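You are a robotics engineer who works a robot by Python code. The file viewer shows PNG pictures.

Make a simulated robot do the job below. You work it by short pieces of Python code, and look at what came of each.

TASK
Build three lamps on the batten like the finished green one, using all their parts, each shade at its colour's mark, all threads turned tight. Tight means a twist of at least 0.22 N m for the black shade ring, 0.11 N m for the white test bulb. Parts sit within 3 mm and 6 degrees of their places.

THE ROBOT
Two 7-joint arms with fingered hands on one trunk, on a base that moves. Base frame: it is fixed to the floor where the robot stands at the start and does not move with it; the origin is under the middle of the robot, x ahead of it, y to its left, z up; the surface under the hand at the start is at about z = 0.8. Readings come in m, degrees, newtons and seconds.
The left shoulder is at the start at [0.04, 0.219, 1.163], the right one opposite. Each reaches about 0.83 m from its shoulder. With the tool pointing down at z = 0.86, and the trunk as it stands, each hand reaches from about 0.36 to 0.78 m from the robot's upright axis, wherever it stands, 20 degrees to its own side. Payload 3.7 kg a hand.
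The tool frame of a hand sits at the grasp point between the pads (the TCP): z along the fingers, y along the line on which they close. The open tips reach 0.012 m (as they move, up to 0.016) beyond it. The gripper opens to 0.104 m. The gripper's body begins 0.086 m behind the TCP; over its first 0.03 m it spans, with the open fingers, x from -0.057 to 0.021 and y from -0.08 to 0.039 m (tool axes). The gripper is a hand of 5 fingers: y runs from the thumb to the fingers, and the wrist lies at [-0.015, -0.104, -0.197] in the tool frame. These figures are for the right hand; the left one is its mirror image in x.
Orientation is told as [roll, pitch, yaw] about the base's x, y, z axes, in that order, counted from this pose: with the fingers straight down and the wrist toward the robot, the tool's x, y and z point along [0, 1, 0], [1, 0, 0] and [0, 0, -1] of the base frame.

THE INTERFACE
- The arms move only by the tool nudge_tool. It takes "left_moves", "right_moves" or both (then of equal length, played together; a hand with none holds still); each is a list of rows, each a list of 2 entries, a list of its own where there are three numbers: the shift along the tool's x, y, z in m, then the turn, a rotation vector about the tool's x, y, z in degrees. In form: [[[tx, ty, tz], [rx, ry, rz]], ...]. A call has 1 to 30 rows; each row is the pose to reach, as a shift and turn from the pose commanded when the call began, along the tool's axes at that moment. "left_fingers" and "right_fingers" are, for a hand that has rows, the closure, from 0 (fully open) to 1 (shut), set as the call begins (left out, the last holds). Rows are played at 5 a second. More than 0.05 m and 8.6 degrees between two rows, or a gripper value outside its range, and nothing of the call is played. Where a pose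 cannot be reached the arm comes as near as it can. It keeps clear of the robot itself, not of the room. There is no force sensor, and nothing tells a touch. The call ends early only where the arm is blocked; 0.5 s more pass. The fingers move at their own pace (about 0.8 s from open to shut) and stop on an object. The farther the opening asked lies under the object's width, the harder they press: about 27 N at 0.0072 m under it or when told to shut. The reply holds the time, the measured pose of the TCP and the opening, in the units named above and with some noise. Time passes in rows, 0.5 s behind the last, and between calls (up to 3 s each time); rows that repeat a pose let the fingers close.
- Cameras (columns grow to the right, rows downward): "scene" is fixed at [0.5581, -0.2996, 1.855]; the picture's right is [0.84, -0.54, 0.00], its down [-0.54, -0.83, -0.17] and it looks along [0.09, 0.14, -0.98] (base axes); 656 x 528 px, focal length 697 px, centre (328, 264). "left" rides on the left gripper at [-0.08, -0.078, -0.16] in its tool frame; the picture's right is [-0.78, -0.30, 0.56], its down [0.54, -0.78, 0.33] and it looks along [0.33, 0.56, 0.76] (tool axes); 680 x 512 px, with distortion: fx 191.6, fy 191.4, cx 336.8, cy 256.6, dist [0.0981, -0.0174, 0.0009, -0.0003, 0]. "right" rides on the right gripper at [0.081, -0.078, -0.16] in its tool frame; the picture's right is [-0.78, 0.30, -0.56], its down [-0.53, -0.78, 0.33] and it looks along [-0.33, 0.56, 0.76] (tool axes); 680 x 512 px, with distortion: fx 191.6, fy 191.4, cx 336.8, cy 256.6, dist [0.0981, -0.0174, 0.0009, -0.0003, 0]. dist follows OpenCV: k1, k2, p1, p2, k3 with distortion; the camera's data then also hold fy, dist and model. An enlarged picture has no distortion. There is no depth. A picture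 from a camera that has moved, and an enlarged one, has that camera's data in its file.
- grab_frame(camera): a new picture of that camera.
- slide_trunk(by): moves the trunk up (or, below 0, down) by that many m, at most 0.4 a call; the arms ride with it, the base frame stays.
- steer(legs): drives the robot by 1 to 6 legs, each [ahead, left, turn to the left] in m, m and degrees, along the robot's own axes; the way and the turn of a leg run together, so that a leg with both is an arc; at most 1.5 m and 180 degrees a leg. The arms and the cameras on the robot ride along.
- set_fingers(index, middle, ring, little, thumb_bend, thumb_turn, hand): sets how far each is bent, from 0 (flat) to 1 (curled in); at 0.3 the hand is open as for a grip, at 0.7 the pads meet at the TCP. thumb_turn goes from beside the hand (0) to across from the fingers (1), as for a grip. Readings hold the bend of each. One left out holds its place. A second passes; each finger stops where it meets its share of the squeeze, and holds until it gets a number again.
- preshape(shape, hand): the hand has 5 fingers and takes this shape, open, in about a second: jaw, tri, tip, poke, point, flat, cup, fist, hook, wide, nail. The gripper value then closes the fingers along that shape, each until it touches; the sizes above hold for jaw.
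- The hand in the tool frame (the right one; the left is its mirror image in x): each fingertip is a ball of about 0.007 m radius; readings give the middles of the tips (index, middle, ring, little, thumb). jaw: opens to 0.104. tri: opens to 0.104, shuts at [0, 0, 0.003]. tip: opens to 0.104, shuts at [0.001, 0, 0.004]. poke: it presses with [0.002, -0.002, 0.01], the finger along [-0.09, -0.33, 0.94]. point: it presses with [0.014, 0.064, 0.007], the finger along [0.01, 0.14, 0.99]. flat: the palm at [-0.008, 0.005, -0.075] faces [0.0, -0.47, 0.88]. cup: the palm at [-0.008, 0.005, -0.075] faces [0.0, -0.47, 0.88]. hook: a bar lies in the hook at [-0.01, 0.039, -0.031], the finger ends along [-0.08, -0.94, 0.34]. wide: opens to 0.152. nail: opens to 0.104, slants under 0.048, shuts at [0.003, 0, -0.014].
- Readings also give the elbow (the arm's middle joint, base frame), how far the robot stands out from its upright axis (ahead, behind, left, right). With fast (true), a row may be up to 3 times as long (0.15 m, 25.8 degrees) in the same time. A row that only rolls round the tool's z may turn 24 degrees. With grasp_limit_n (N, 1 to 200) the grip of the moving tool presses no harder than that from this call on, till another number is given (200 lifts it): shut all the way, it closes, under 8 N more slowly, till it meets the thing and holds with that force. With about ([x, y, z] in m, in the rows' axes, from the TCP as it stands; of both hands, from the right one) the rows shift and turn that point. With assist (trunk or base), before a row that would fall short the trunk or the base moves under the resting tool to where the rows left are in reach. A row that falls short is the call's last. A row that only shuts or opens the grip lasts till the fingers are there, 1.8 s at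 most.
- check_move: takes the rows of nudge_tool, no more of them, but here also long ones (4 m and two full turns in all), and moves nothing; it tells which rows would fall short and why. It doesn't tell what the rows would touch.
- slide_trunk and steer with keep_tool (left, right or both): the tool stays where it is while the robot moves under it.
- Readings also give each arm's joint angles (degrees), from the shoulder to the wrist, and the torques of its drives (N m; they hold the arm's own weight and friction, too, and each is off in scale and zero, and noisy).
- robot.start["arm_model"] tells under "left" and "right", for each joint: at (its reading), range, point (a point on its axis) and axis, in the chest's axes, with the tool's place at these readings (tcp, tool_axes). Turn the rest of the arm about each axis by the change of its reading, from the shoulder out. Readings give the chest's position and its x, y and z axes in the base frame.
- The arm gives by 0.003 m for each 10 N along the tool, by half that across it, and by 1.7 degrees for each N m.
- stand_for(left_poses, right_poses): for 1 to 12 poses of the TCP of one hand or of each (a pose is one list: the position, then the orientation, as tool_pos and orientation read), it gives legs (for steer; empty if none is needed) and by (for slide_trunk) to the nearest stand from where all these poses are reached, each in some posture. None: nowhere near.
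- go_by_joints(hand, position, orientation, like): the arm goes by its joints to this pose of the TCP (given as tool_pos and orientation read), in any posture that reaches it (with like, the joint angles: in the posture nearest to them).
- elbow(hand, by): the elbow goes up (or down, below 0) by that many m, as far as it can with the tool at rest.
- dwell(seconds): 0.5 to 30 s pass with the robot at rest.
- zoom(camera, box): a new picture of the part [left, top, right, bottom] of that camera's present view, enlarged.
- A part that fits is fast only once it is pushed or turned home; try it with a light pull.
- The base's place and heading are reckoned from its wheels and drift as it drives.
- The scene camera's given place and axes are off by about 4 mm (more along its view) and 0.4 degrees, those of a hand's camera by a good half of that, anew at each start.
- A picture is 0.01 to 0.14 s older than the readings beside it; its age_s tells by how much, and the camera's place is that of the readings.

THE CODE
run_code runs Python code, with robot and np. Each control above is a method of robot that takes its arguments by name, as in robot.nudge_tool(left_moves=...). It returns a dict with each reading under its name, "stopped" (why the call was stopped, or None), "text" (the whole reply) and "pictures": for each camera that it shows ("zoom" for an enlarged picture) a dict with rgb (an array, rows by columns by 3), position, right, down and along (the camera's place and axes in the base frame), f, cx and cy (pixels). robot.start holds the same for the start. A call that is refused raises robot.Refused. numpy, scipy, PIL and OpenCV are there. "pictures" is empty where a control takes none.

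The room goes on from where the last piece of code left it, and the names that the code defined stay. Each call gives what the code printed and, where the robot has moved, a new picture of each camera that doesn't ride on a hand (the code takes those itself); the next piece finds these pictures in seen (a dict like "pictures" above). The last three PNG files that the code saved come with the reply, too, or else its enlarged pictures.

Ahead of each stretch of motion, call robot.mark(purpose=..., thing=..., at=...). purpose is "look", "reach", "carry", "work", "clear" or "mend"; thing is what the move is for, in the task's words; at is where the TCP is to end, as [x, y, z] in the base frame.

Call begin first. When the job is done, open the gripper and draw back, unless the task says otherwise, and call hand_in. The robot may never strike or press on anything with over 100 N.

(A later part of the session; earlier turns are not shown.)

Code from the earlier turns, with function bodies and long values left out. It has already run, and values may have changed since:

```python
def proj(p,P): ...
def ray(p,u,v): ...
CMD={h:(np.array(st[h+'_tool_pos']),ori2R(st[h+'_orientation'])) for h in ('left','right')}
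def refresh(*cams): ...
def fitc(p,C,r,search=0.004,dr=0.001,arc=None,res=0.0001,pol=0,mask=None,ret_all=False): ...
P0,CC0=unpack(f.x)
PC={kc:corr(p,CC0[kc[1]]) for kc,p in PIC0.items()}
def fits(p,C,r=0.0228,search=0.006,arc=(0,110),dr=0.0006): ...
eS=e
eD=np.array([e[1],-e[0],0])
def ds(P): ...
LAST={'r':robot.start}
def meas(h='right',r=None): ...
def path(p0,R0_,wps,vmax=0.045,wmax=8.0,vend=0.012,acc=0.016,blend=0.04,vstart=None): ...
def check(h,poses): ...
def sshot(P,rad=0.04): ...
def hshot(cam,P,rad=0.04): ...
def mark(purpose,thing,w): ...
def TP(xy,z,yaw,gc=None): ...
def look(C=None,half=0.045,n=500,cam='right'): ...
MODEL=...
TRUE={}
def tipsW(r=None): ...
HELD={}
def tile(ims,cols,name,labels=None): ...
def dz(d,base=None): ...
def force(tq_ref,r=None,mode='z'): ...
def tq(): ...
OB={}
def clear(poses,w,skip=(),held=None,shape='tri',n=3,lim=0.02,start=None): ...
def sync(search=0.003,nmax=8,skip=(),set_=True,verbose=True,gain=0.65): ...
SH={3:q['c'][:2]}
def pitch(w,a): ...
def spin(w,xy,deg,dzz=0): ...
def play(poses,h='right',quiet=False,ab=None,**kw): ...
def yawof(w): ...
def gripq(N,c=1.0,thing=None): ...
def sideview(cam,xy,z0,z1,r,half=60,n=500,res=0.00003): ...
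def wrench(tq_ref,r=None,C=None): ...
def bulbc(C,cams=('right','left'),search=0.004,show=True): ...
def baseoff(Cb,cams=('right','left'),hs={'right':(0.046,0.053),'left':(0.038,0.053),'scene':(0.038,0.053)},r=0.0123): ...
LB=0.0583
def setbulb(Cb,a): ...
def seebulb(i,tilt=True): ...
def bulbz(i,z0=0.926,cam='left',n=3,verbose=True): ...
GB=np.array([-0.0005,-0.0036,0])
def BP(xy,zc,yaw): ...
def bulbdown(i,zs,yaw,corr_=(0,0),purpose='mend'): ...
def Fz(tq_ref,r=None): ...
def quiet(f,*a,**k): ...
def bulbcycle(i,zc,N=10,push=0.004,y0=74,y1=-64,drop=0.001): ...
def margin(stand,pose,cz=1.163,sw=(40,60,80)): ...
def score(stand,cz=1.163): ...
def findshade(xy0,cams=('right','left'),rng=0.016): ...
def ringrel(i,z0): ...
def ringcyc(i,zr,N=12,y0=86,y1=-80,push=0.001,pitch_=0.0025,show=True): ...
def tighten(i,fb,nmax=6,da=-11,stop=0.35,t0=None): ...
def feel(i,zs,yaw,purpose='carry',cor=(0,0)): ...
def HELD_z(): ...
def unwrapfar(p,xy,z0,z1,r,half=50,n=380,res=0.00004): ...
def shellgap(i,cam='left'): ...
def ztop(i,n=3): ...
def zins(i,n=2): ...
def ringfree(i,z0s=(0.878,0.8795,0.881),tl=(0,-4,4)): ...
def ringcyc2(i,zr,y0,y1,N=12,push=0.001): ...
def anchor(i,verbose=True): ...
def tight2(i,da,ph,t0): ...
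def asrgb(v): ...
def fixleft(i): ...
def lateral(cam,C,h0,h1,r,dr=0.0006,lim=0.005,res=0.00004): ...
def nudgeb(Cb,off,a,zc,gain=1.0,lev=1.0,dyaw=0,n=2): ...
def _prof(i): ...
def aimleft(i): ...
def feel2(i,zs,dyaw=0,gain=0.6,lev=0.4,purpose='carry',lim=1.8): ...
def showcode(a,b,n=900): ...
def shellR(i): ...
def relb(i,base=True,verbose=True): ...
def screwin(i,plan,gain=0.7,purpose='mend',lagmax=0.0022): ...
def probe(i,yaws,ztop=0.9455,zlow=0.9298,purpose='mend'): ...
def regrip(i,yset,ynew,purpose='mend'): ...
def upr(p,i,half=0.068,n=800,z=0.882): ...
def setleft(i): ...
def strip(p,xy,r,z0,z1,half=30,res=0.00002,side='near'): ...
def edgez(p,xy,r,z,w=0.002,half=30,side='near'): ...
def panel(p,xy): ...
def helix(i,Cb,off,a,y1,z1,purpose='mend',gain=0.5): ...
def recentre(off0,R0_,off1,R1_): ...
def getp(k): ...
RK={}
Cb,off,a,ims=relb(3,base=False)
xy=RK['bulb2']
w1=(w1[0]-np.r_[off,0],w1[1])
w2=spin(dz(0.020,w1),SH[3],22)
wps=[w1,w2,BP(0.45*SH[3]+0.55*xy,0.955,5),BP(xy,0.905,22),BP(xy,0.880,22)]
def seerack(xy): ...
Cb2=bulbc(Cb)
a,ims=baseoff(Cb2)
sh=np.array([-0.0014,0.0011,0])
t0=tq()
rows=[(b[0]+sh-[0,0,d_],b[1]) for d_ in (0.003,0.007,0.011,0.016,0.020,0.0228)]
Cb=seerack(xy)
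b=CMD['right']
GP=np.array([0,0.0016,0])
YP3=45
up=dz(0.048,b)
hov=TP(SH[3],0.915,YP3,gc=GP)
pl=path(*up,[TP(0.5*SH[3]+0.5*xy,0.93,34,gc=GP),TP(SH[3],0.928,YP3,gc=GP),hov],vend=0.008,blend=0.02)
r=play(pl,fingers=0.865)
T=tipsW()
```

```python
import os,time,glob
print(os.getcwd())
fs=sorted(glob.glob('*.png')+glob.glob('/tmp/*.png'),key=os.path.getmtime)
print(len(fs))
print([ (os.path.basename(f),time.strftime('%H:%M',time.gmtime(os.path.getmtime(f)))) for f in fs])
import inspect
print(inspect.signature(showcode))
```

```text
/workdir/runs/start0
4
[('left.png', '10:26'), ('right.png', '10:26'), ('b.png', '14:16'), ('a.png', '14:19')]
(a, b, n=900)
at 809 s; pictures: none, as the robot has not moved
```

```python
import types
def findpics(o,name,depth=0,out=None):
    if out is None: out=[]
    if depth>3: return out
    if isinstance(o,dict):
        if 'rgb' in o: out.append((name,np.shape(o['rgb']),np.round(o.get('position',[0,0,0]),3).tolist(),round(float(o.get('f',0)))))
        else:
            for k,v in list(o.items())[:60]: findpics(v,name+'[%r]'%(k,),depth+1,out)
    elif isinstance(o,(list,tuple)):
        for k,v in enumerate(o[:40]): findpics(v,name+'[%d]'%k,depth+1,out)
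    return out
G=dict(globals()); allp=[]
for k,v in G.items():
    if k.startswith('__') or k in('G','allp'): continue
    try: allp+=findpics(v,k)
    except Exception as e: pass
print(len(allp))
for p in allp: print(p)
print(list(robot.start['pictures'].keys()))
print(P0)
```

```text
)
("PC[('shellA', 'scene')]", (528, 656, 3), [0.556, -0.301, 1.858], 4183)
("PC[('shellA', 'left')]", (513, 680, 3), [0.349, -0.081, 1.29], 1164)
("PC[('shellA', 'right')]", (513, 680, 3), [0.306, -0.229, 1.266], 1177)
("PC[('shellB', 'scene')]", (528, 656, 3), [0.556, -0.301, 1.858], 4183)
("PC[('shellB', 'left')]", (513, 680, 3), [0.349, -0.081, 1.29], 1174)
("PC[('shellB', 'right')]", (513, 680, 3), [0.306, -0.229, 1.266], 1177)
("PC[('shellC', 'scene')]", (528, 656, 3), [0.556, -0.301, 1.858], 4158)
("PC[('shellC', 'left')]", (513, 680, 3), [0.349, -0.081, 1.29], 1154)
("PC[('shellC', 'right')]", (513, 680, 3), [0.306, -0.229, 1.266], 1226)
("PC[('cupA', 'scene')]", (528, 656, 3), [0.556, -0.301, 1.858], 4183)
("PC[('cupA', 'left')]", (513, 680, 3), [0.349, -0.081, 1.29], 1182)
("PC[('cupA', 'right')]", (513, 680, 3), [0.306, -0.229, 1.266], 1164)
("PC[('cupB', 'scene')]", (528, 656, 3), [0.556, -0.301, 1.858], 4183)
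("PC[('cupB', 'left')]", (513, 680, 3), [0.349, -0.081, 1.29], 1194)
("PC[('cupB', 'right')]", (513, 680, 3), [0.306, -0.229, 1.266], 1149)
("PC[('cupC', 'scene')]", (528, 656, 3), [0.556, -0.301, 1.858], 4183)
("PC[('cupC', 'left')]", (513, 680, 3), [0.349, -0.081, 1.29], 1224)
("PC[('cupC', 'right')]", (513, 680, 3), [0.306, -0.229, 1.266], 1166)
("PC[('insA', 'scene')]", (528, 656, 3), [0.556, -0.301, 1.858], 4158)
("PC[('insA', 'left')]", (513, 680, 3), [0.349, -0.081, 1.29], 1186)
("PC[('insA', 'right')]", (513, 680, 3), [0.306, -0.229, 1.266], 1232)
("PC[('insB', 'scene')]", (528, 656, 3), [0.556, -0.301, 1.858], 4183)
("PC[('insB', 'left')]", (513, 680, 3), [0.349, -0.081, 1.29], 1231)
("PC[('insB', 'right')]", (513, 680, 3), [0.306, -0.229, 1.266], 1162)
("PC[('insC', 'scene')]", (528, 656, 3), [0.556, -0.301, 1.858], 4158)
("PC[('insC', 'left')]", (513, 680, 3), [0.349, -0.081, 1.29], 1261)
("PC[('insC', 'right')]", (513, 680, 3), [0.306, -0.229, 1.266], 1161)
("PC[('ringA', 'scene')]", (528, 656, 3), [0.556, -0.301, 1.858], 4158)
("PC[('ringA', 'left')]", (513, 680, 3), [0.349, -0.081, 1.29], 1183)
("PC[('ringA', 'right')]", (513, 680, 3), [0.306, -0.229, 1.266], 1253)
("PC[('ringB', 'scene')]", (528, 656, 3), [0.556, -0.301, 1.858], 4158)
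("PC[('ringB', 'left')]", (513, 680, 3), [0.349, -0.081, 1.29], 1209)
("PC[('ringB', 'right')]", (513, 680, 3), [0.306, -0.229, 1.266], 1166)
("PC[('yellow', 'scene')]", (528, 656, 3), [0.556, -0.301, 1.858], 4183)
("PC[('yellow', 'left')]", (513, 680, 3), [0.349, -0.081, 1.29], 1169)
("PC[('yellow', 'right')]", (513, 680, 3), [0.306, -0.229, 1.266], 1155)
("PC[('blue', 'scene')]", (528, 656, 3), [0.556, -0.301, 1.858], 4121)
("PC[('blue', 'left')]", (513, 680, 3), [0.349, -0.081, 1.29], 1168)
("PC[('blue', 'right')]", (513, 680, 3), [0.306, -0.229, 1.266], 1180)
("PC[('red', 'scene')]", (528, 656, 3), [0.556, -0.301, 1.858], 3844)
("PC[('red', 'left')]", (513, 680, 3), [0.349, -0.081, 1.29], 1011)
("PC[('red', 'right')]", (513, 680, 3), [0.306, -0.229, 1.266], 1171)
('Sc', (528, 656, 3), [0.556, -0.301, 1.858], 697)
('Lc', (512, 680, 3), [0.349, -0.081, 1.29], 192)
('Lp', (512, 680, 3), [0.107, 0.376, 1.188], 192)
('vr', (500, 500, 3), [0.861, -0.071, 0.996], 1074)
('zl', (513, 680, 3), [0.192, 0.364, 1.188], 1156)
('vl', (500, 500, 3), [0.192, 0.364, 1.188], 6288)
("best['E'][0][0]", (513, 680, 3), [0.679, -0.154, 1.05], 1154)
("best['E'][1][0]", (513, 680, 3), [0.679, -0.154, 1.05], 1154)
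("best['E'][2][0]", (513, 680, 3), [0.679, -0.154, 1.05], 1154)
("best['E'][3][0]", (513, 680, 3), [0.161, 0.221, 1.187], 1180)
("best['E'][4][0]", (513, 680, 3), [0.161, 0.221, 1.187], 1180)
("best['E'][5][0]", (513, 680, 3), [0.161, 0.221, 1.187], 1180)
('ob[1][0]', (528, 656, 3), [0.556, -0.301, 1.858], 697)
('ob[2][0]', (528, 656, 3), [0.556, -0.301, 1.858], 697)
('ob[3][0]', (528, 656, 3), [0.556, -0.301, 1.858], 697)
('z_', (513, 680, 3), [0.722, -0.401, 1.105], 1172)
('LEFTCAM', (512, 680, 3), [0.192, 0.364, 1.188], 192)
('v2', (900, 900, 3), [0.192, 0.364, 1.188], 2282)
('zs[0]', (513, 680, 3), [0.679, -0.154, 1.05], 1154)
('zs[1]', (513, 680, 3), [0.161, 0.221, 1.187], 1180)
("f0['E'][0][0]", (513, 680, 3), [0.665, -0.147, 1.091], 1164)
("f0['E'][1][0]", (513, 680, 3), [0.665, -0.147, 1.091], 1164)
("f0['E'][2][0]", (513, 680, 3), [0.665, -0.147, 1.091], 1164)
("f1['E'][0][0]", (513, 680, 3), [0.814, -0.096, 1.049], 1164)
("f1['E'][1][0]", (513, 680, 3), [0.814, -0.096, 1.049], 1164)
("f1['E'][2][0]", (513, 680, 3), [0.814, -0.096, 1.049], 1164)
("f1['E'][3][0]", (513, 680, 3), [0.192, 0.364, 1.188], 1196)
("f1['E'][4][0]", (513, 680, 3), [0.192, 0.364, 1.188], 1196)
("f1['E'][5][0]", (513, 680, 3), [0.192, 0.364, 1.188], 1196)
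("fa['E'][0][0]", (513, 680, 3), [0.684, -0.155, 1.046], 1164)
("fa['E'][1][0]", (513, 680, 3), [0.684, -0.155, 1.046], 1164)
("fa['E'][2][0]", (513, 680, 3), [0.684, -0.155, 1.046], 1164)
("fb['E'][0][0]", (513, 680, 3), [0.7, 0.043, 1.044], 1154)
("fb['E'][1][0]", (513, 680, 3), [0.7, 0.043, 1.044], 1154)
("fb['E'][2][0]", (513, 680, 3), [0.7, 0.043, 1.044], 1154)
("fp['E'][0][0]", (513, 680, 3), [0.192, 0.364, 1.188], 1181)
("fp['E'][1][0]", (513, 680, 3), [0.192, 0.364, 1.188], 1181)
("fp['E'][2][0]", (513, 680, 3), [0.192, 0.364, 1.188], 1181)
("fp['E'][3][0]", (528, 656, 3), [0.556, -0.301, 1.858], 4183)
("fp['E'][4][0]", (528, 656, 3), [0.556, -0.301, 1.858], 4183)
("fp['E'][5][0]", (528, 656, 3), [0.556, -0.301, 1.858], 4183)
('zL2', (513, 680, 3), [0.192, 0.367, 1.185], 1187)
('zP', (513, 680, 3), [0.192, 0.367, 1.185], 1166)
("fc['E'][0][0]", (513, 680, 3), [0.784, 0.039, 1.044], 1164)
("fc['E'][1][0]", (513, 680, 3), [0.784, 0.039, 1.044], 1164)
("fc['E'][2][0]", (513, 680, 3), [0.784, 0.039, 1.044], 1164)
("fr['E'][0][0]", (513, 680, 3), [0.69, -0.272, 1.087], 1173)
("fr['E'][1][0]", (513, 680, 3), [0.69, -0.272, 1.087], 1173)
("fr['E'][2][0]", (513, 680, 3), [0.69, -0.272, 1.087], 1173)
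('p_', (513, 680, 3), [0.306, -0.229, 1.264], 1166)
('zs_', (528, 656, 3), [0.556, -0.301, 1.858], 4183)
('zA', (528, 656, 3), [0.556, -0.301, 1.858], 4183)
("g_['E'][0][0]", (528, 656, 3), [0.556, -0.301, 1.858], 4183)
("g_['E'][1][0]", (528, 656, 3), [0.556, -0.301, 1.858], 4183)
("g_['E'][2][0]", (528, 656, 3), [0.556, -0.301, 1.858], 4183)
("g_['E'][3][0]", (528, 656, 3), [0.556, -0.301, 1.858], 4183)
('zi', (528, 656, 3), [0.556, -0.301, 1.858], 4183)
("fi['pic']", (528, 656, 3), [0.556, -0.301, 1.858], 4183)
('ps', (528, 656, 3), [0.556, -0.301, 1.858], 697)
("fr_['E'][0][0]", (513, 680, 3), [0.722, -0.401, 1.105], 1172)
("fr_['E'][1][0]", (513, 680, 3), [0.722, -0.401, 1.105], 1172)
("pics['pilot left'][0]", (513, 680, 3), [0.192, 0.367, 1.185], 1166)
("pics['L2 left then'][0]", (513, 680, 3), [0.192, 0.367, 1.185], 1187)
("pics['L1 left'][0]", (513, 680, 3), [0.159, 0.222, 1.188], 1166)
("pics['L2 left'][0]", (513, 680, 3), [0.159, 0.222, 1.188], 1184)
['scene', 'right', 'left']
{'blue': array([ 0.4666, -0.1303,  0.8022]), 'cupA': array([ 0.5413, -0.2272,  0.8272]), 'cupB': array([ 0.585 , -0.2925,  0.8272]), 'cupC': array([ 0.9495, -0.3522,  0.8272]), 'insA': array([ 0.4119, -0.0447,  0.8342]), 'insB': array([ 0.6091, -0.3699,  0.8342]), 'insC': array([ 0.6289, -0.4438,  0.8342]), 'red': array([ 0.5888, -0.1551,  0.8022]), 'ringA': array([0.3995, 0.0284, 0.8143]), 'ringB': array([ 0.4673, -0.2702,  0.8143]), 'ringC': array([0.8065, 0.1423, 0.8143]), 'rose1': array([ 0.8697, -0.0774,  0.812 ]), 'rose2': array([ 0.8894, -0.179 ,  0.812 ]), 'rose3': array([ 0.9205, -0.2737,  0.812 ]), 'shellA': array([ 0.5805, -0.0917,  0.8331]), 'shellB': array([ 0.6193, -0.2072,  0.8331]), 'shellC': array([0.8532, 0.0228, 0.8331]), 'stud1': array([ 0.7363, -0.0588,  0.8464]), 'stud2':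 array([ 0.777 , -0.201 ,  0.8464]), 'stud3': array([ 0.8178, -0.3432,  0.8464]), 'yellow': array([0.5292, 0.0022, 0.802 ]), 'bulb1': array([ 0.6487, -0.2969,  0.8581]), 'bulb2': array([ 0.669 , -0.368 ,  0.8583]), 'bulb3': array([ 0.6893, -0.4391,  0.8583]), 'pbulb': array([0.6959, 0.0834, 0.9247])}
at 809 s; pictures: none, as the robot has not moved
```

```python
from PIL import Image
import cv2
def crop(p,h=250):
    im=p['rgb']; H,W=im.shape[:2]
    c=im[H//2-h//2:H//2+h//2, W//2-h//2:W//2+h//2]
    return cv2.resize(c,(400,400),interpolation=cv2.INTER_CUBIC)
rows=[]
for k in ['insA','insB','insC']:
    rows.append(np.hstack([crop(PC[(k,'scene')],360),crop(PC[(k,'left')],200),crop(PC[(k,'right')],200)]))
Image.fromarray(np.vstack(rows).astype(np.uint8)).save('a.png')
rows=[]
for k in ['cupA','shellA','ringB']:
    rows.append(np.hstack([crop(PC[(k,'scene')],360),crop(PC[(k,'left')],220),crop(PC[(k,'right')],220)]))
Image.fromarray(np.vstack(rows).astype(np.uint8)).save('b.png')
Image.fromarray(cv2.resize(robot.start['pictures']['scene']['rgb'].astype(np.uint8),None,fx=2,fy=2,interpolation=cv2.INTER_CUBIC)).save('c.png')
print([p for p in allp[:40]])
```

```text
[("seen['scene']", (528, 656, 3), [0.558, -0.3, 1.855], 697), ('z2', (513, 680, 3), [0.192, 0.364, 1.188], 741), ("z3['pictures']['zoom']", (528, 656, 3), [0.558, -0.3, 1.855], 2301), ("l['pictures']['left']", (512, 680, 3), [0.349, -0.081, 1.291], 192), ("zd['pictures']['zoom']", (513, 680, 3), [0.349, -0.081, 1.291], 904), ("ze['pictures']['zoom']", (513, 680, 3), [0.349, -0.081, 1.291], 935), ("zf['pictures']['zoom']", (513, 680, 3), [0.349, -0.081, 1.291], 896), ('L0', (512, 680, 3), [0.349, -0.081, 1.291], 192), ('R0', (512, 680, 3), [0.306, -0.229, 1.264], 192), ("q['pic']", (528, 656, 3), [0.556, -0.301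, 1.858], 4183), ('_', (513, 680, 3), [0.159, 0.222, 1.188], 1180), ('t1', (528, 656, 3), [0.558, -0.3, 1.855], 1547), ('t2', (513, 680, 3), [0.306, -0.229, 1.264], 603), ('t3', (513, 680, 3), [0.349, -0.081, 1.291], 630), ("st['pictures']['scene']", (528, 656, 3), [0.558, -0.3, 1.855], 697), ("st['pictures']['right']", (512, 680, 3), [0.306, -0.229, 1.264], 192), ("st['pictures']['left']", (512, 680, 3), [0.349, -0.081, 1.291], 192), ("FULL['scene']", (528, 656, 3), [0.558, -0.3, 1.855], 697), ("FULL['left']", (512, 680, 3), [0.159, 0.222, 1.188], 192), ("FULL['right']", (512, 680, 3), [0.708, -0.373, 1.075], 192), ("PIC0[('stud1', 'scene')]", (528, 656, 3), [0.558, -0.3, 1.855], 4183), ("PIC0[('stud1', 'left')]", (513, 680, 3), [0.349, -0.081, 1.291], 1165), ("PIC0[('stud1', 'right')]", (513, 680, 3), [0.306, -0.229, 1.264], 1213), ("PIC0[('stud2', 'scene')]", (528, 656, 3), [0.558, -0.3, 1.855], 4158), ("PIC0[('stud2', 'left')]", (513, 680, 3), [0.349, -0.081, 1.291], 1186), ("PIC0[('stud2', 'right')]", (513, 680, 3), [0.306, -0.229, 1.264], 1170), ("PIC0[('stud3', 'scene')]", (528, 656, 3), [0.558, -0.3, 1.855], 4158), ("PIC0[('stud3', 'left')]", (513, 680, 3), [0.349, -0.081, 1.291], 1234), ("PIC0[('stud3', 'right')]", (513, 680, 3), [0.306, -0.229, 1.264], 1153), ("PIC0[('rose1', 'scene')]", (528, 656, 3), [0.558, -0.3, 1.855], 4183), ("PIC0[('rose1', 'left')]", (513, 680, 3), [0.349, -0.081, 1.291], 1164), ("PIC0[('rose1', 'right')]", (513, 680, 3), [0.306, -0.229, 1.264], 1206), ("PIC0[('rose2', 'scene')]", (528, 656, 3), [0.558, -0.3, 1.855], 4183), ("PIC0[('rose2', 'left')]", (513, 680, 3), [0.349, -0.081, 1.291], 1195), ("PIC0[('rose2', 'right')]", (513, 680, 3), [0.306, -0.229, 1.264], 1181), ("PIC0[('rose3', 'scene')]", (528, 656, 3), [0.558, -0.3, 1.855], 4158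), ("PIC0[('rose3', 'left')]", (513, 680, 3), [0.349, -0.081, 1.291], 1214), ("PIC0[('rose3', 'right')]", (513, 680, 3), [0.306, -0.229, 1.264], 1168), ("PIC0[('shellA', 'scene')]", (528, 656, 3), [0.558, -0.3, 1.855], 4183), ("PIC0[('shellA', 'left')]", (513, 680, 3), [0.349, -0.081, 1.291], 1164)]
at 809 s; pictures: a.png, b.png, c.png
```

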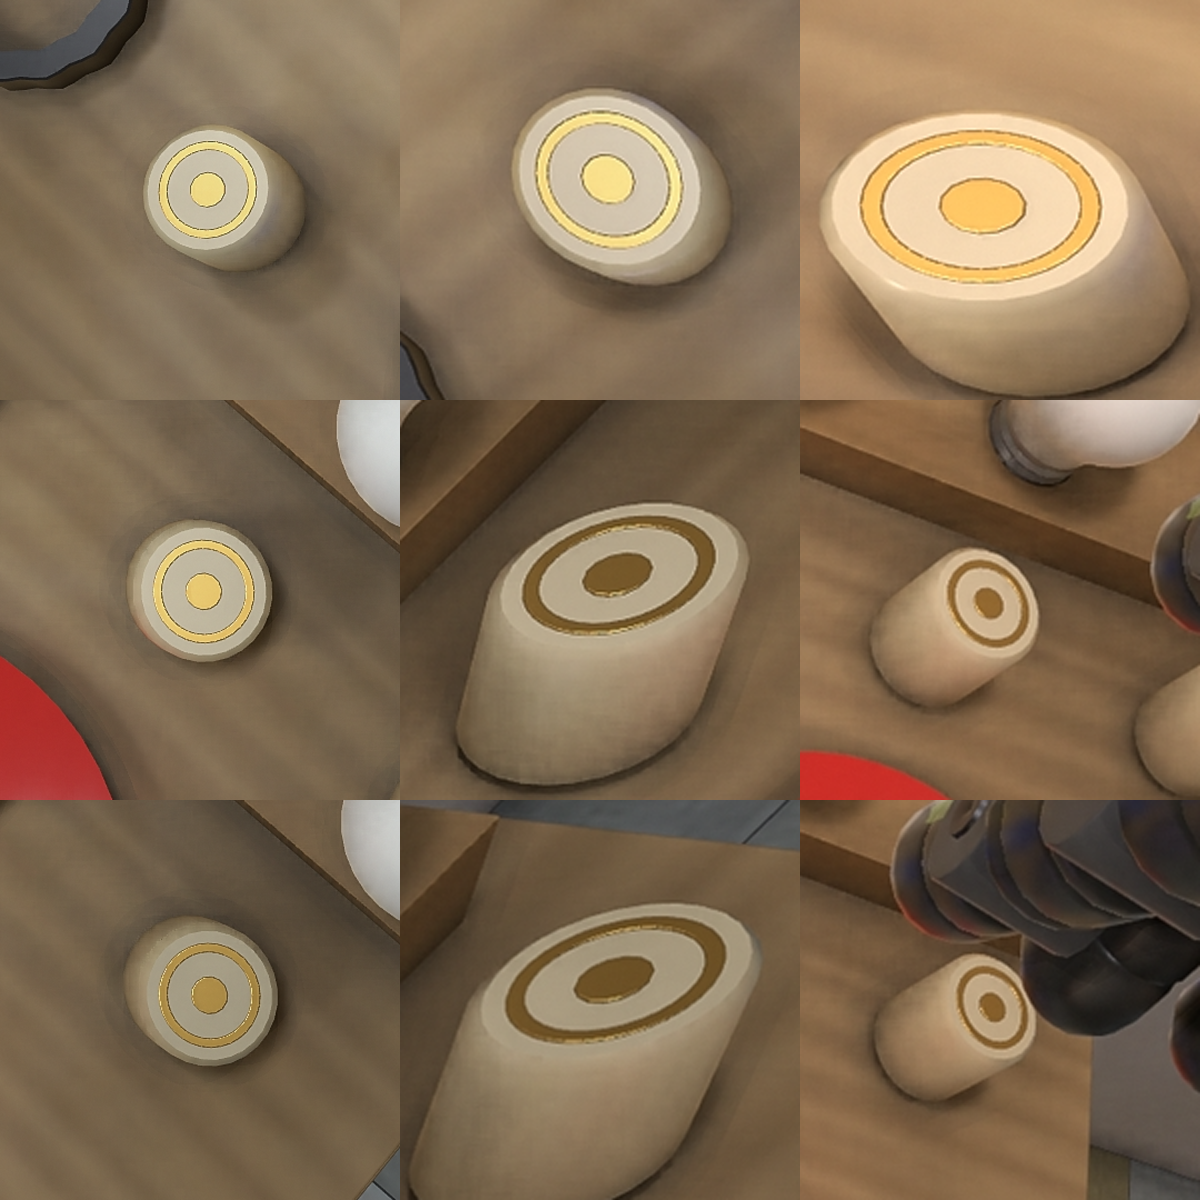

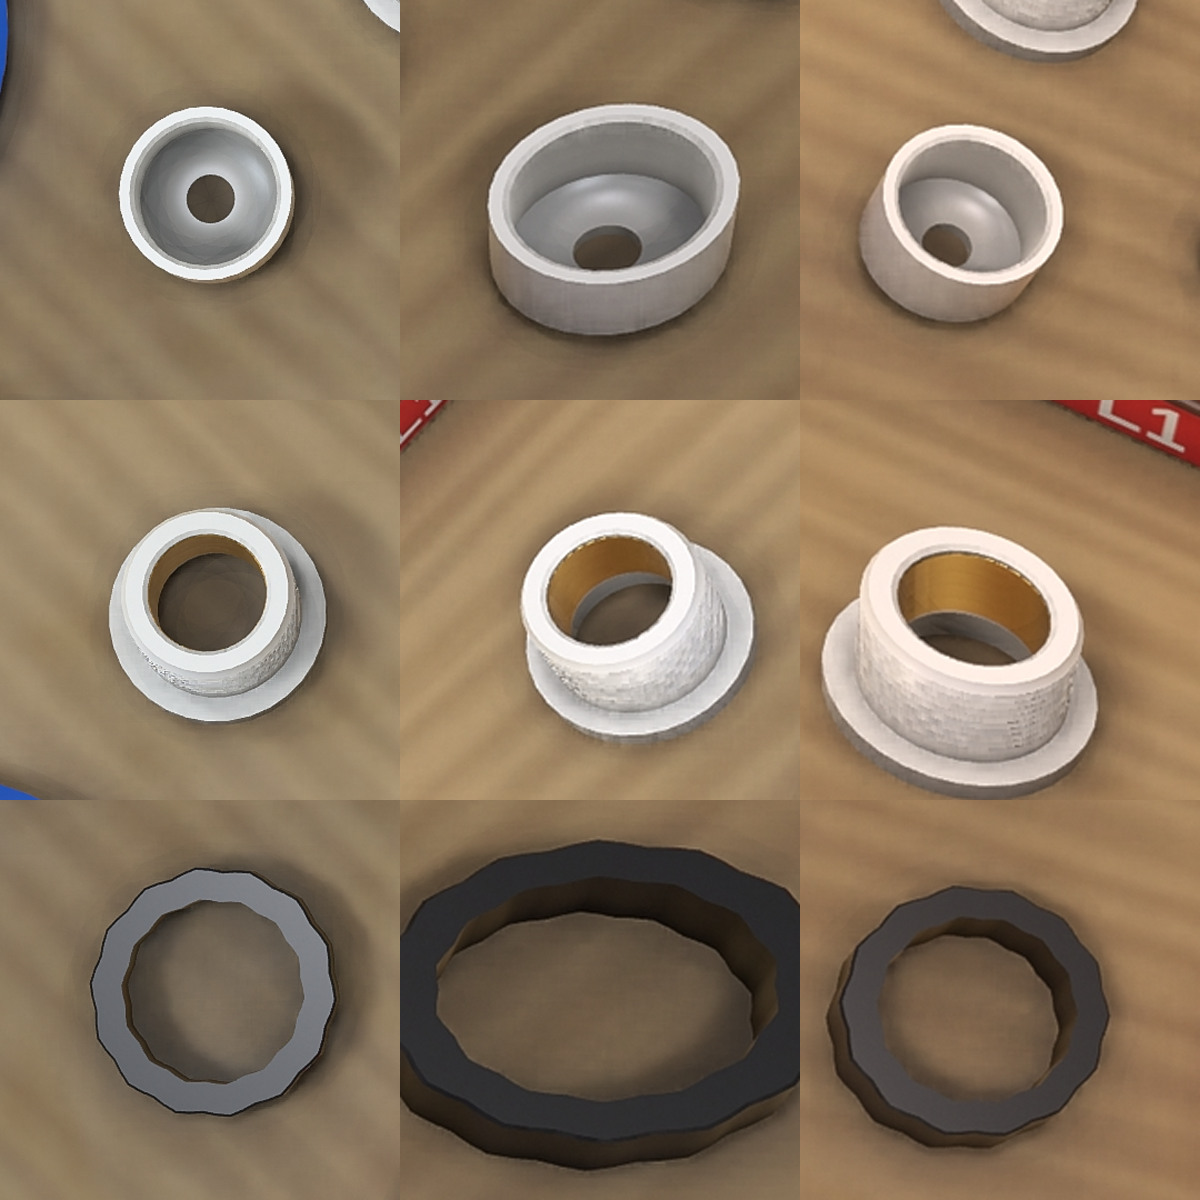

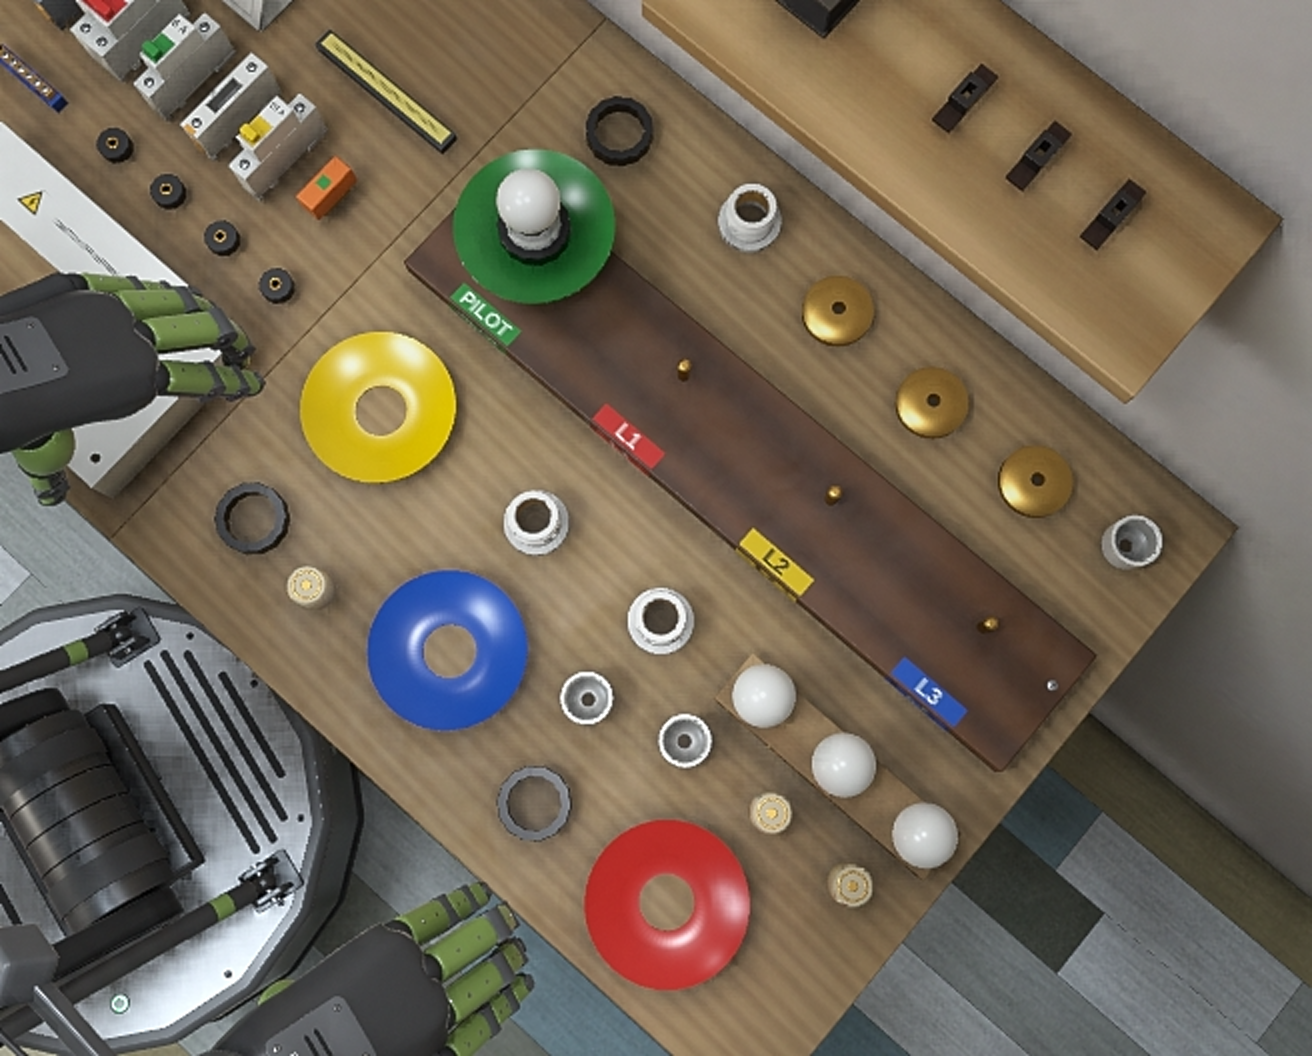

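```python
import inspect
print(MODEL.keys()); print(MODEL['cup'],MODEL['ins'],MODEL.get('rose'))
ims=[]
for k,c in [('cupA','left'),('cupA','right'),('cupB','right'),('cupB','left')]:
    ims.append(cv2.resize(PC[(k,c)]['rgb'][256-110:256+110,340-110:340+110],(660,660),interpolation=cv2.INTER_CUBIC))
Image.fromarray(np.vstack([np.hstack(ims[:2]),np.hstack(ims[2:])]).astype(np.uint8)).save('a.png')
```

```text
dict_keys(['rose', 'cup', 'ins', 'shell', 'shade', 'insT', 'ring'])
[(0.019, 0.028, 'far', 95, 0), (0.0157, 0.027, None, 180, 0), (0.019, 0.028, 'near', 70, 0), (0.0189, 0.005, 'near', 70, 0)] [(0.011, 0.0342, None, 180, 0), (0.004, 0.0342, None, 180, 0), (0.009, 0.0342, None, 180, 0), (0.015, 0.003, 'near', 70, 0)] [(0.00545, 0.012, None, 180, 1), (0.028, 0.008, 'near', 85, 0), (0.028, 0.008, 'far', 80, 0), (0.028, 0.0002, 'near', 65, 0)]
at 809 s; pictures: a.png
```

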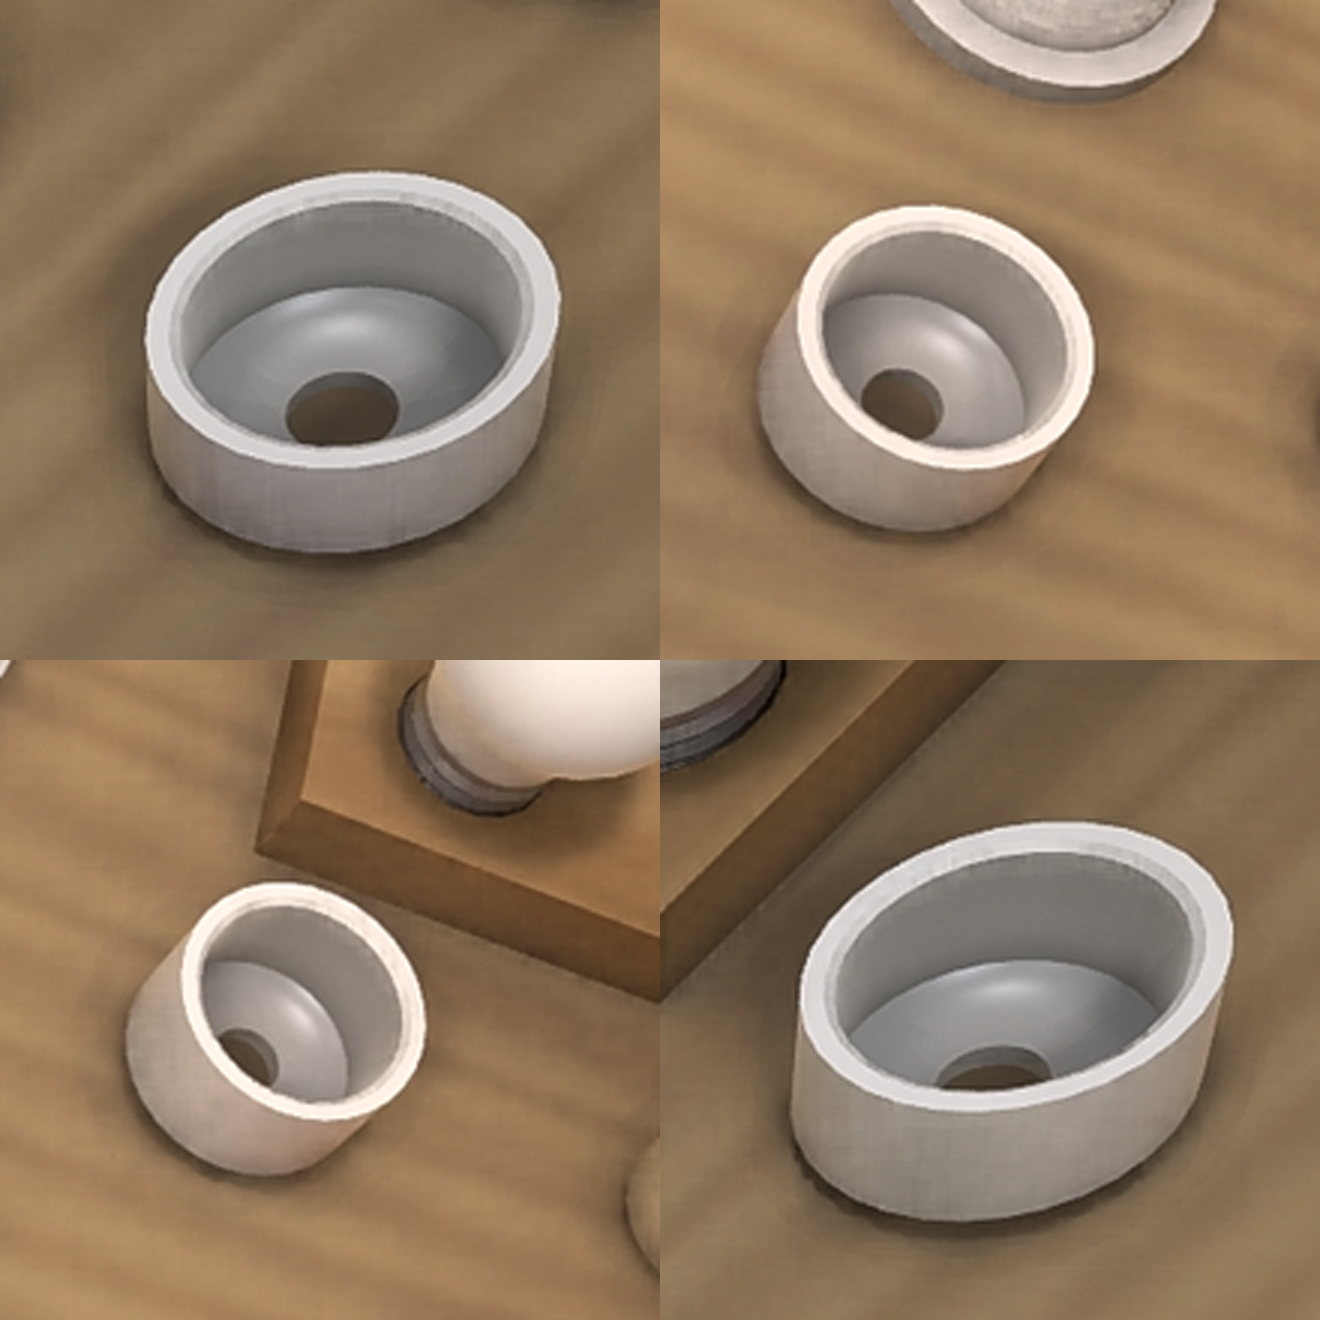

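```python
quiet(setleft,3)
def shelltop_left(i,n=3):
    out=[]
    for k in range(n):
        rv,f,z=quiet(aimleft,i); out.append(f['B'][2])
    return np.round(out,5)
b4=CMD['right']; t40=tq(); print(b4[0],yawof(b4))
zl0=hshot('left',np.r_[SH[3],0.87],0.045)
rows=[dz(-d,b4) for d in (0.005,0.009,0.012,0.015,0.018)]
mark('work','shell on L3',rows[-1]); r=play(rows,quiet=True); print(force(t40)); print(np.round(r['right_fingertips'],4)); print(meas()[0])
zl1=hshot('left',np.r_[SH[3],0.87],0.045)
tile([zl0['rgb'],zl1['rgb'],look(np.r_[SH[3],0.89],0.04,500)[1]['rgb']],3,'a.png')
```

```text
[ 0.8167 -0.3444  0.9148] 44.92941724826749
Fz 11.2 | F(robot axes) [2.  1.3 9.3]
[[ 0.008   0.0129  0.0043]
 [-0.0095  0.0147  0.0039]
 [-0.0242 -0.0075 -0.0545]
 [-0.0364 -0.0082 -0.0622]
 [-0.0003 -0.0144  0.0029]]
[ 0.816  -0.3428  0.9055]
at 810 s; pictures: scene, a.png
```

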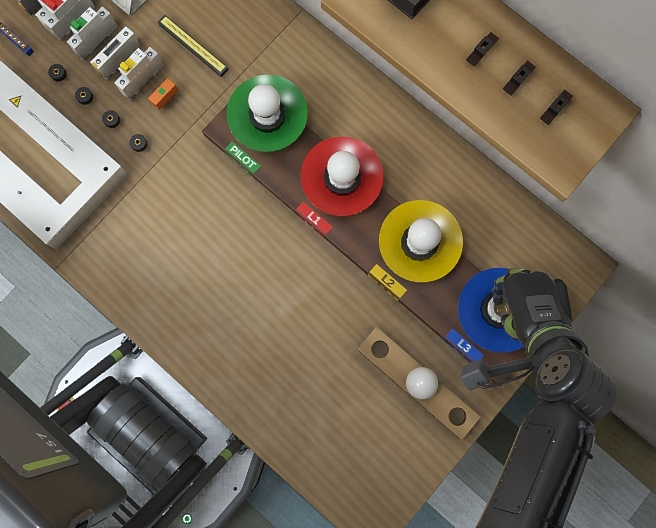

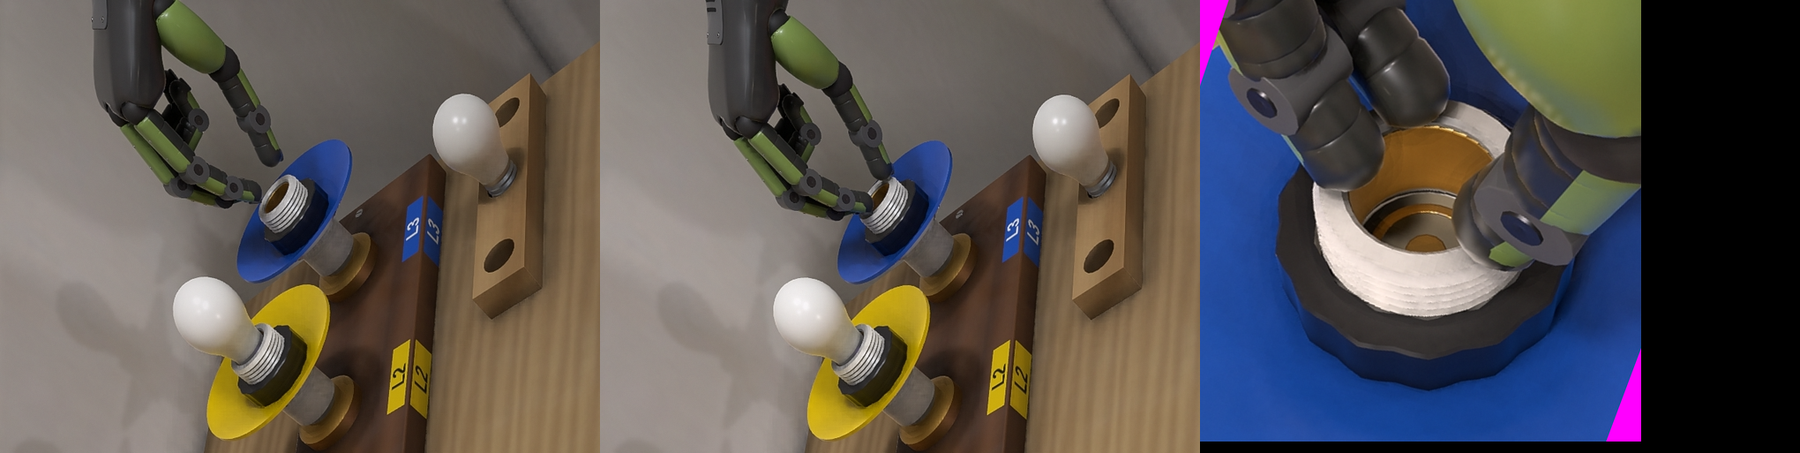

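```python
def avgshot(cam,C,half,n=4):
    zs=[hshot(cam,C,half) for k in range(n)]
    return np.mean([z['rgb'].astype(np.float32) for z in zs],0),zs[0]
def shift(A,B,uv,w=22):
    u,v=int(uv[0]),int(uv[1]); a=cv2.cvtColor(A,cv2.COLOR_RGB2GRAY); b=cv2.cvtColor(B,cv2.COLOR_RGB2GRAY)
    M=np.eye(2,3,dtype=np.float32); M[:,2]=[u-w,v-w]
    cc,M=cv2.findTransformECC(a[v-w:v+w,u-w:u+w].copy(),b,M,cv2.MOTION_TRANSLATION,(3,100,1e-6),None,1)
    return M[:,2]-[u-w,v-w],cc
A0,za=avgshot('left',np.r_[SH[3],0.87],0.045)
rows=[dz(-d,b4) for d in (0.022,0.026,0.029,0.032)]
mark('work','shell on L3',rows[-1]); r=play(rows,quiet=True); print(force(t40)); print(np.round(r['right_fingertips'],4)); print(meas()[0])
A1,zb=avgshot('left',np.r_[SH[3],0.87],0.045)
vdir=(za['position']-np.r_[SH[3],0])[:2]; vdir/=np.linalg.norm(vdir)
pts={'ring':np.r_[SH[3]+0.024*vdir,0.879],'rose':np.r_[SH[3]+0.024*vdir,0.828],'L2ring':np.r_[SH[2]+0.024*vdir,0.879],'L2rose':np.r_[SH[2]+0.024*vdir,0.828]}
up=(proj(za,np.r_[SH[3],0.871])-proj(za,np.r_[SH[3],0.870]))[0]
for k,P in pts.items():
    s_,cc=shift(A0,A1,proj(za,P)[0]); print(k,np.round(s_,2),'dz mm %.2f'%(s_@up/(up@up)),round(cc,3))
tile([A0.astype(np.uint8),A1.astype(np.uint8),look(np.r_[SH[3],0.89],0.04,500)[1]['rgb']],3,'a.png')
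```

```text
Fz 27.7 | F(robot axes) [-1.4 -1.  29. ]
[[ 0.0081  0.0108  0.0035]
 [-0.0097  0.0127  0.0035]
 [-0.0242 -0.0075 -0.0545]
 [-0.0364 -0.0082 -0.0622]
 [ 0.0005 -0.0157  0.0029]]
[ 0.8169 -0.3423  0.9047]
ring [-0.2   2.96] dz mm -1.15 0.988
rose [-0.43  2.81] dz mm -0.99 0.99
L2ring [-0.42  2.72] dz mm -0.96 0.98
L2rose [-0.33  2.16] dz mm -0.76 0.99
at 812 s; pictures: scene, a.png
```

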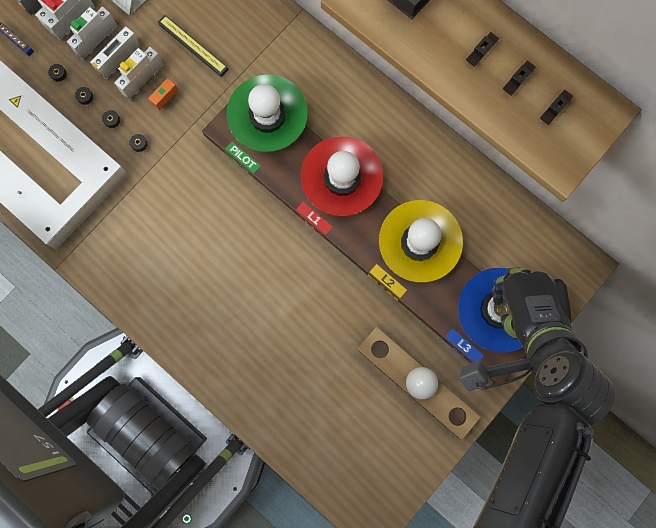

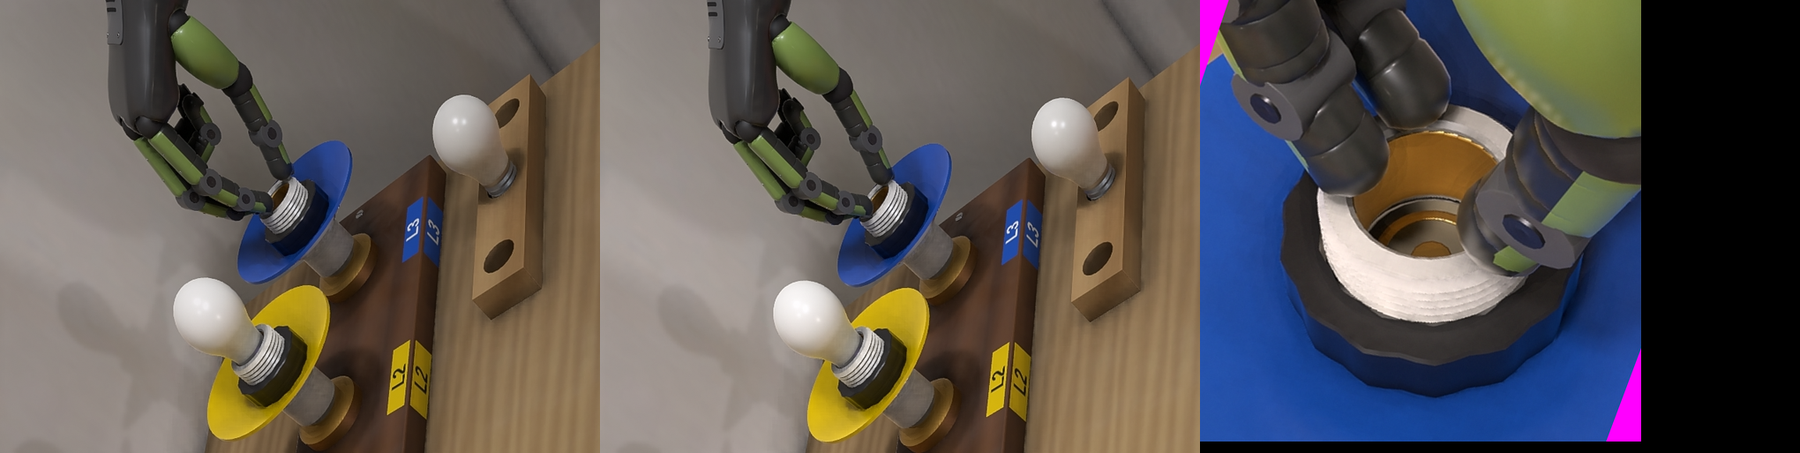

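```python
b=CMD['right']
up=[dz(-0.024,b4),dz(-0.014,b4),dz(-0.004,b4),dz(0.010,b4)]
Y2=78; g=TP(SH[2]+[0.0004,-0.0002],0.9262,Y2,gc=GB); hov=dz(0.012,g)
wps=[TP(SH[3],0.955,52,gc=GB),TP(SH[3]-0.02*eD[:2]+0.05*eS[:2],0.978,62,gc=GB),TP(SH[2]-0.012*eD[:2]-0.02*eS[:2],0.978,70,gc=GB),TP(SH[2],0.955,73,gc=GB),hov]
pl=path(*up[-1],wps,vstart=0.016,vend=0.008,blend=0.025); print(len(pl),check('right',up+pl),clear(pl,0.066,skip=('table',),lim=0.03,start=up[-1]))
print(np.round([ds(np.r_[w[0][:2],0])[:2].tolist()+[w[0][2],yawof(w)] for w in pl],3))
```

```text
8 every row is in reach {'bulbL2': 5, 'shelf': 20, 'L3': 26}
[[ 0.692 -0.554  0.936 47.584]
 [ 0.691 -0.546  0.956 52.852]
 [ 0.678 -0.512  0.973 59.973]
 [ 0.676 -0.472  0.978 65.065]
 [ 0.68  -0.43   0.977 69.35 ]
 [ 0.691 -0.406  0.957 72.84 ]
 [ 0.692 -0.404  0.943 76.672]
 [ 0.692 -0.404  0.938 78.   ]]
at 812 s; pictures: scene
```

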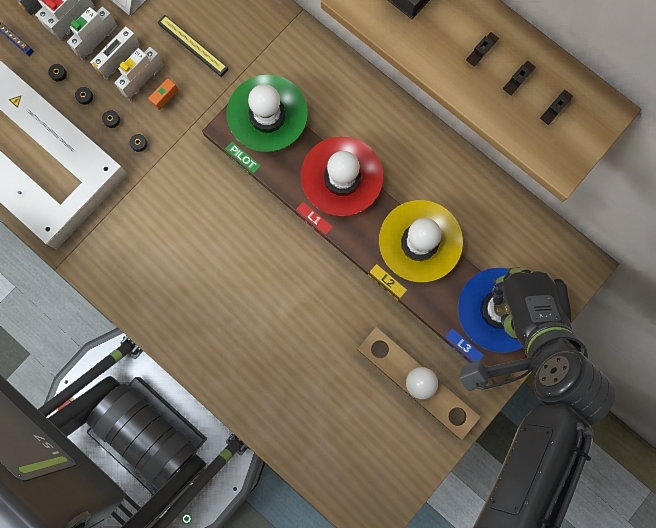

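```python
mark('clear','shell on L3',up[-1]); play(up,quiet=True)
mark('reach','white test bulb on L2',g); r=play(pl,fingers=0.36)
sync(); quiet(setleft,2); HELD.update(C=np.array([GB[0],GB[1],0.014]),a=np.array([0,0,-1.]))
Cb,off,a,ims=relb(2,base=False); fr_,z_=shellR(2); p,R=TRUE['p']; hoff=((p+R@GB)[:2]-fr_['B'][:2]); print('hand off axis',np.round(hoff*1000,1))
tile([look(Cb-[0,0,0.02],0.045,600)[1]['rgb'],look(Cb-[0,0,0.01],0.055,600,'left')[1]['rgb']],2,'a.png')
```

```text
t=814.9 right pos [ 0.7751 -0.1954  0.9389] ori [-0.1  0.1 93.8] err mm [-1.8  2.1  0.7] deg [-0.09 -0.11 -0.19] open 0.0649 q [92.5, 38.7, -100.2, 62.8, 128.7, -63.5, -63.9] chest z 1.1615 
locate right lab2:0.1 lab1:0.2 pbulb:0.1 labP:0.1 shift [-0.7 -1.  -0.7] [ 0.09 -0.09 -0.  ] sd 0.51
true [ 0.7755 -0.1955  0.9385] [ 0.08  0.03 94.01] minus cmd mm [-1.35  2.06  0.28] deg [-0.04  0.08  0.03]
z 0.9237 centre off [0.82 0.43] tip off [0.83 0.38] tilt [-0.   0.1]  | C [-0.79  0.29] B [] along 1.04 vs 0.88 inl 0.99 0.87
hand off axis [-0.3  2. ]
at 815 s; pictures: scene, a.png
```

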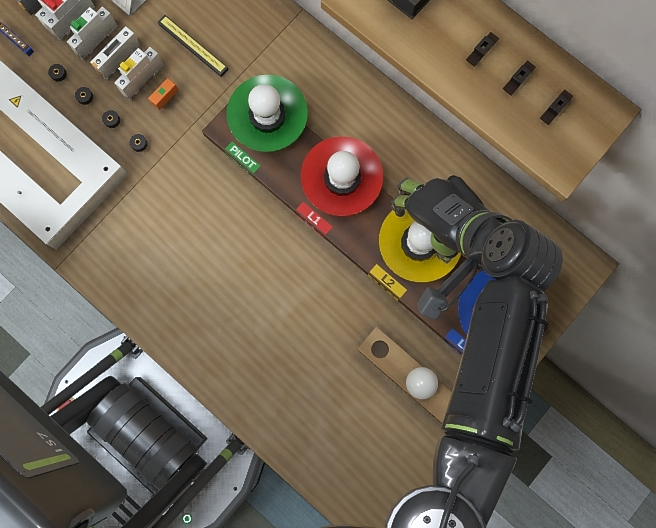

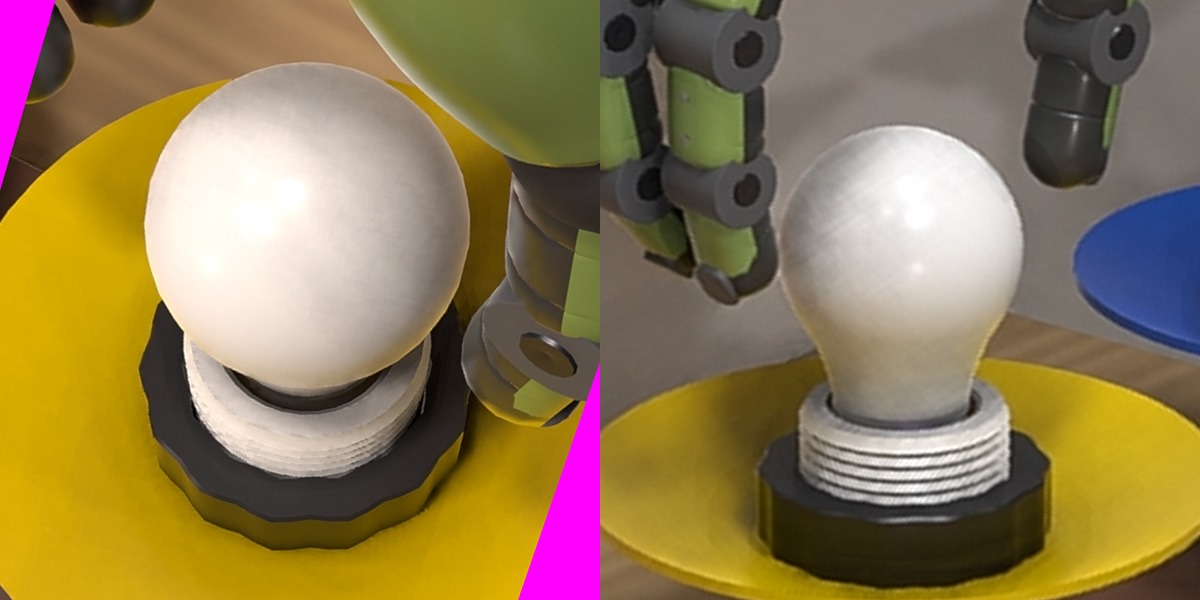

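```python
thing='white test bulb'; b=CMD['right']; w=(b[0]+[0.0005,-0.0011,-0.0120],b[1]); mark('reach',thing,w)
play([((b[0]+w[0])/2,b[1]),w],fingers=0.42,quiet=True); gripq(10,thing=thing); print(LAST['r']['right_fingertips'])
HELD['C']=np.array([GB[0],GB[1],0.002]); Cb,off,a,ims=relb(2,base=False); p,R=TRUE['p']; print('in tool',np.round(R.T@(Cb-p)*1000,1)); HELD['C']=R.T@(Cb-p)
b=CMD['right']; OB.pop('bulbL2',None)
rows=[dz(d_,b) for d_ in (0.002,0.007,0.016)]; w1=spin(dz(0.028,b),SH[2],-3)
wps=[spin(dz(0.040,b),SH[2],-6),BP(SH[2]-0.008*eD[:2]-0.04*eS[:2],0.968,72),BP(SH[3]+0.02*eS[:2],0.968,80),BP(SH[3],0.958,86)]
pl=rows+[w1]+path(*w1,wps,vstart=0.014,vend=0.006,blend=0.015); print(len(pl),check('right',pl),clear(pl[3:],0.05,skip=('table',),lim=0.03))
print(np.round([ds(np.r_[w[0][:2],0])[:2].tolist()+[w[0][2],yawof(w)] for w in pl],3))
```

```text
[[0.0094, 0.0249, 0.0035], [-0.008, 0.0263, 0.0039], [-0.0254, -0.0072, -0.0572], [-0.0361, -0.0082, -0.0634], [-0.0001, -0.0285, 0.0035]]
z 0.9239 centre off [1.03 1.75] tip off [1.   1.81] tilt [ 0.  -0.1]  | C [-1.08 -0.6 ] B [] along 7.81 vs 1.98 inl 0.99 0.95
in tool [-1.4 -2.   2.7]
11 every row is in reach {'shelf': 25}
[[ 0.692 -0.404  0.928 78.011]
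 [ 0.692 -0.404  0.933 78.011]
 [ 0.692 -0.404  0.942 78.011]
 [ 0.692 -0.404  0.954 75.011]
 [ 0.692 -0.404  0.963 72.752]
 [ 0.688 -0.426  0.969 72.005]
 [ 0.686 -0.466  0.972 73.923]
 [ 0.69  -0.507  0.972 77.627]
 [ 0.692 -0.538  0.969 81.482]
 [ 0.692 -0.55   0.964 85.032]
 [ 0.692 -0.553  0.962 86.   ]]
at 817 s; pictures: scene, 4197_zoom.png, 4198_zoom.png, 4199_zoom.png
```

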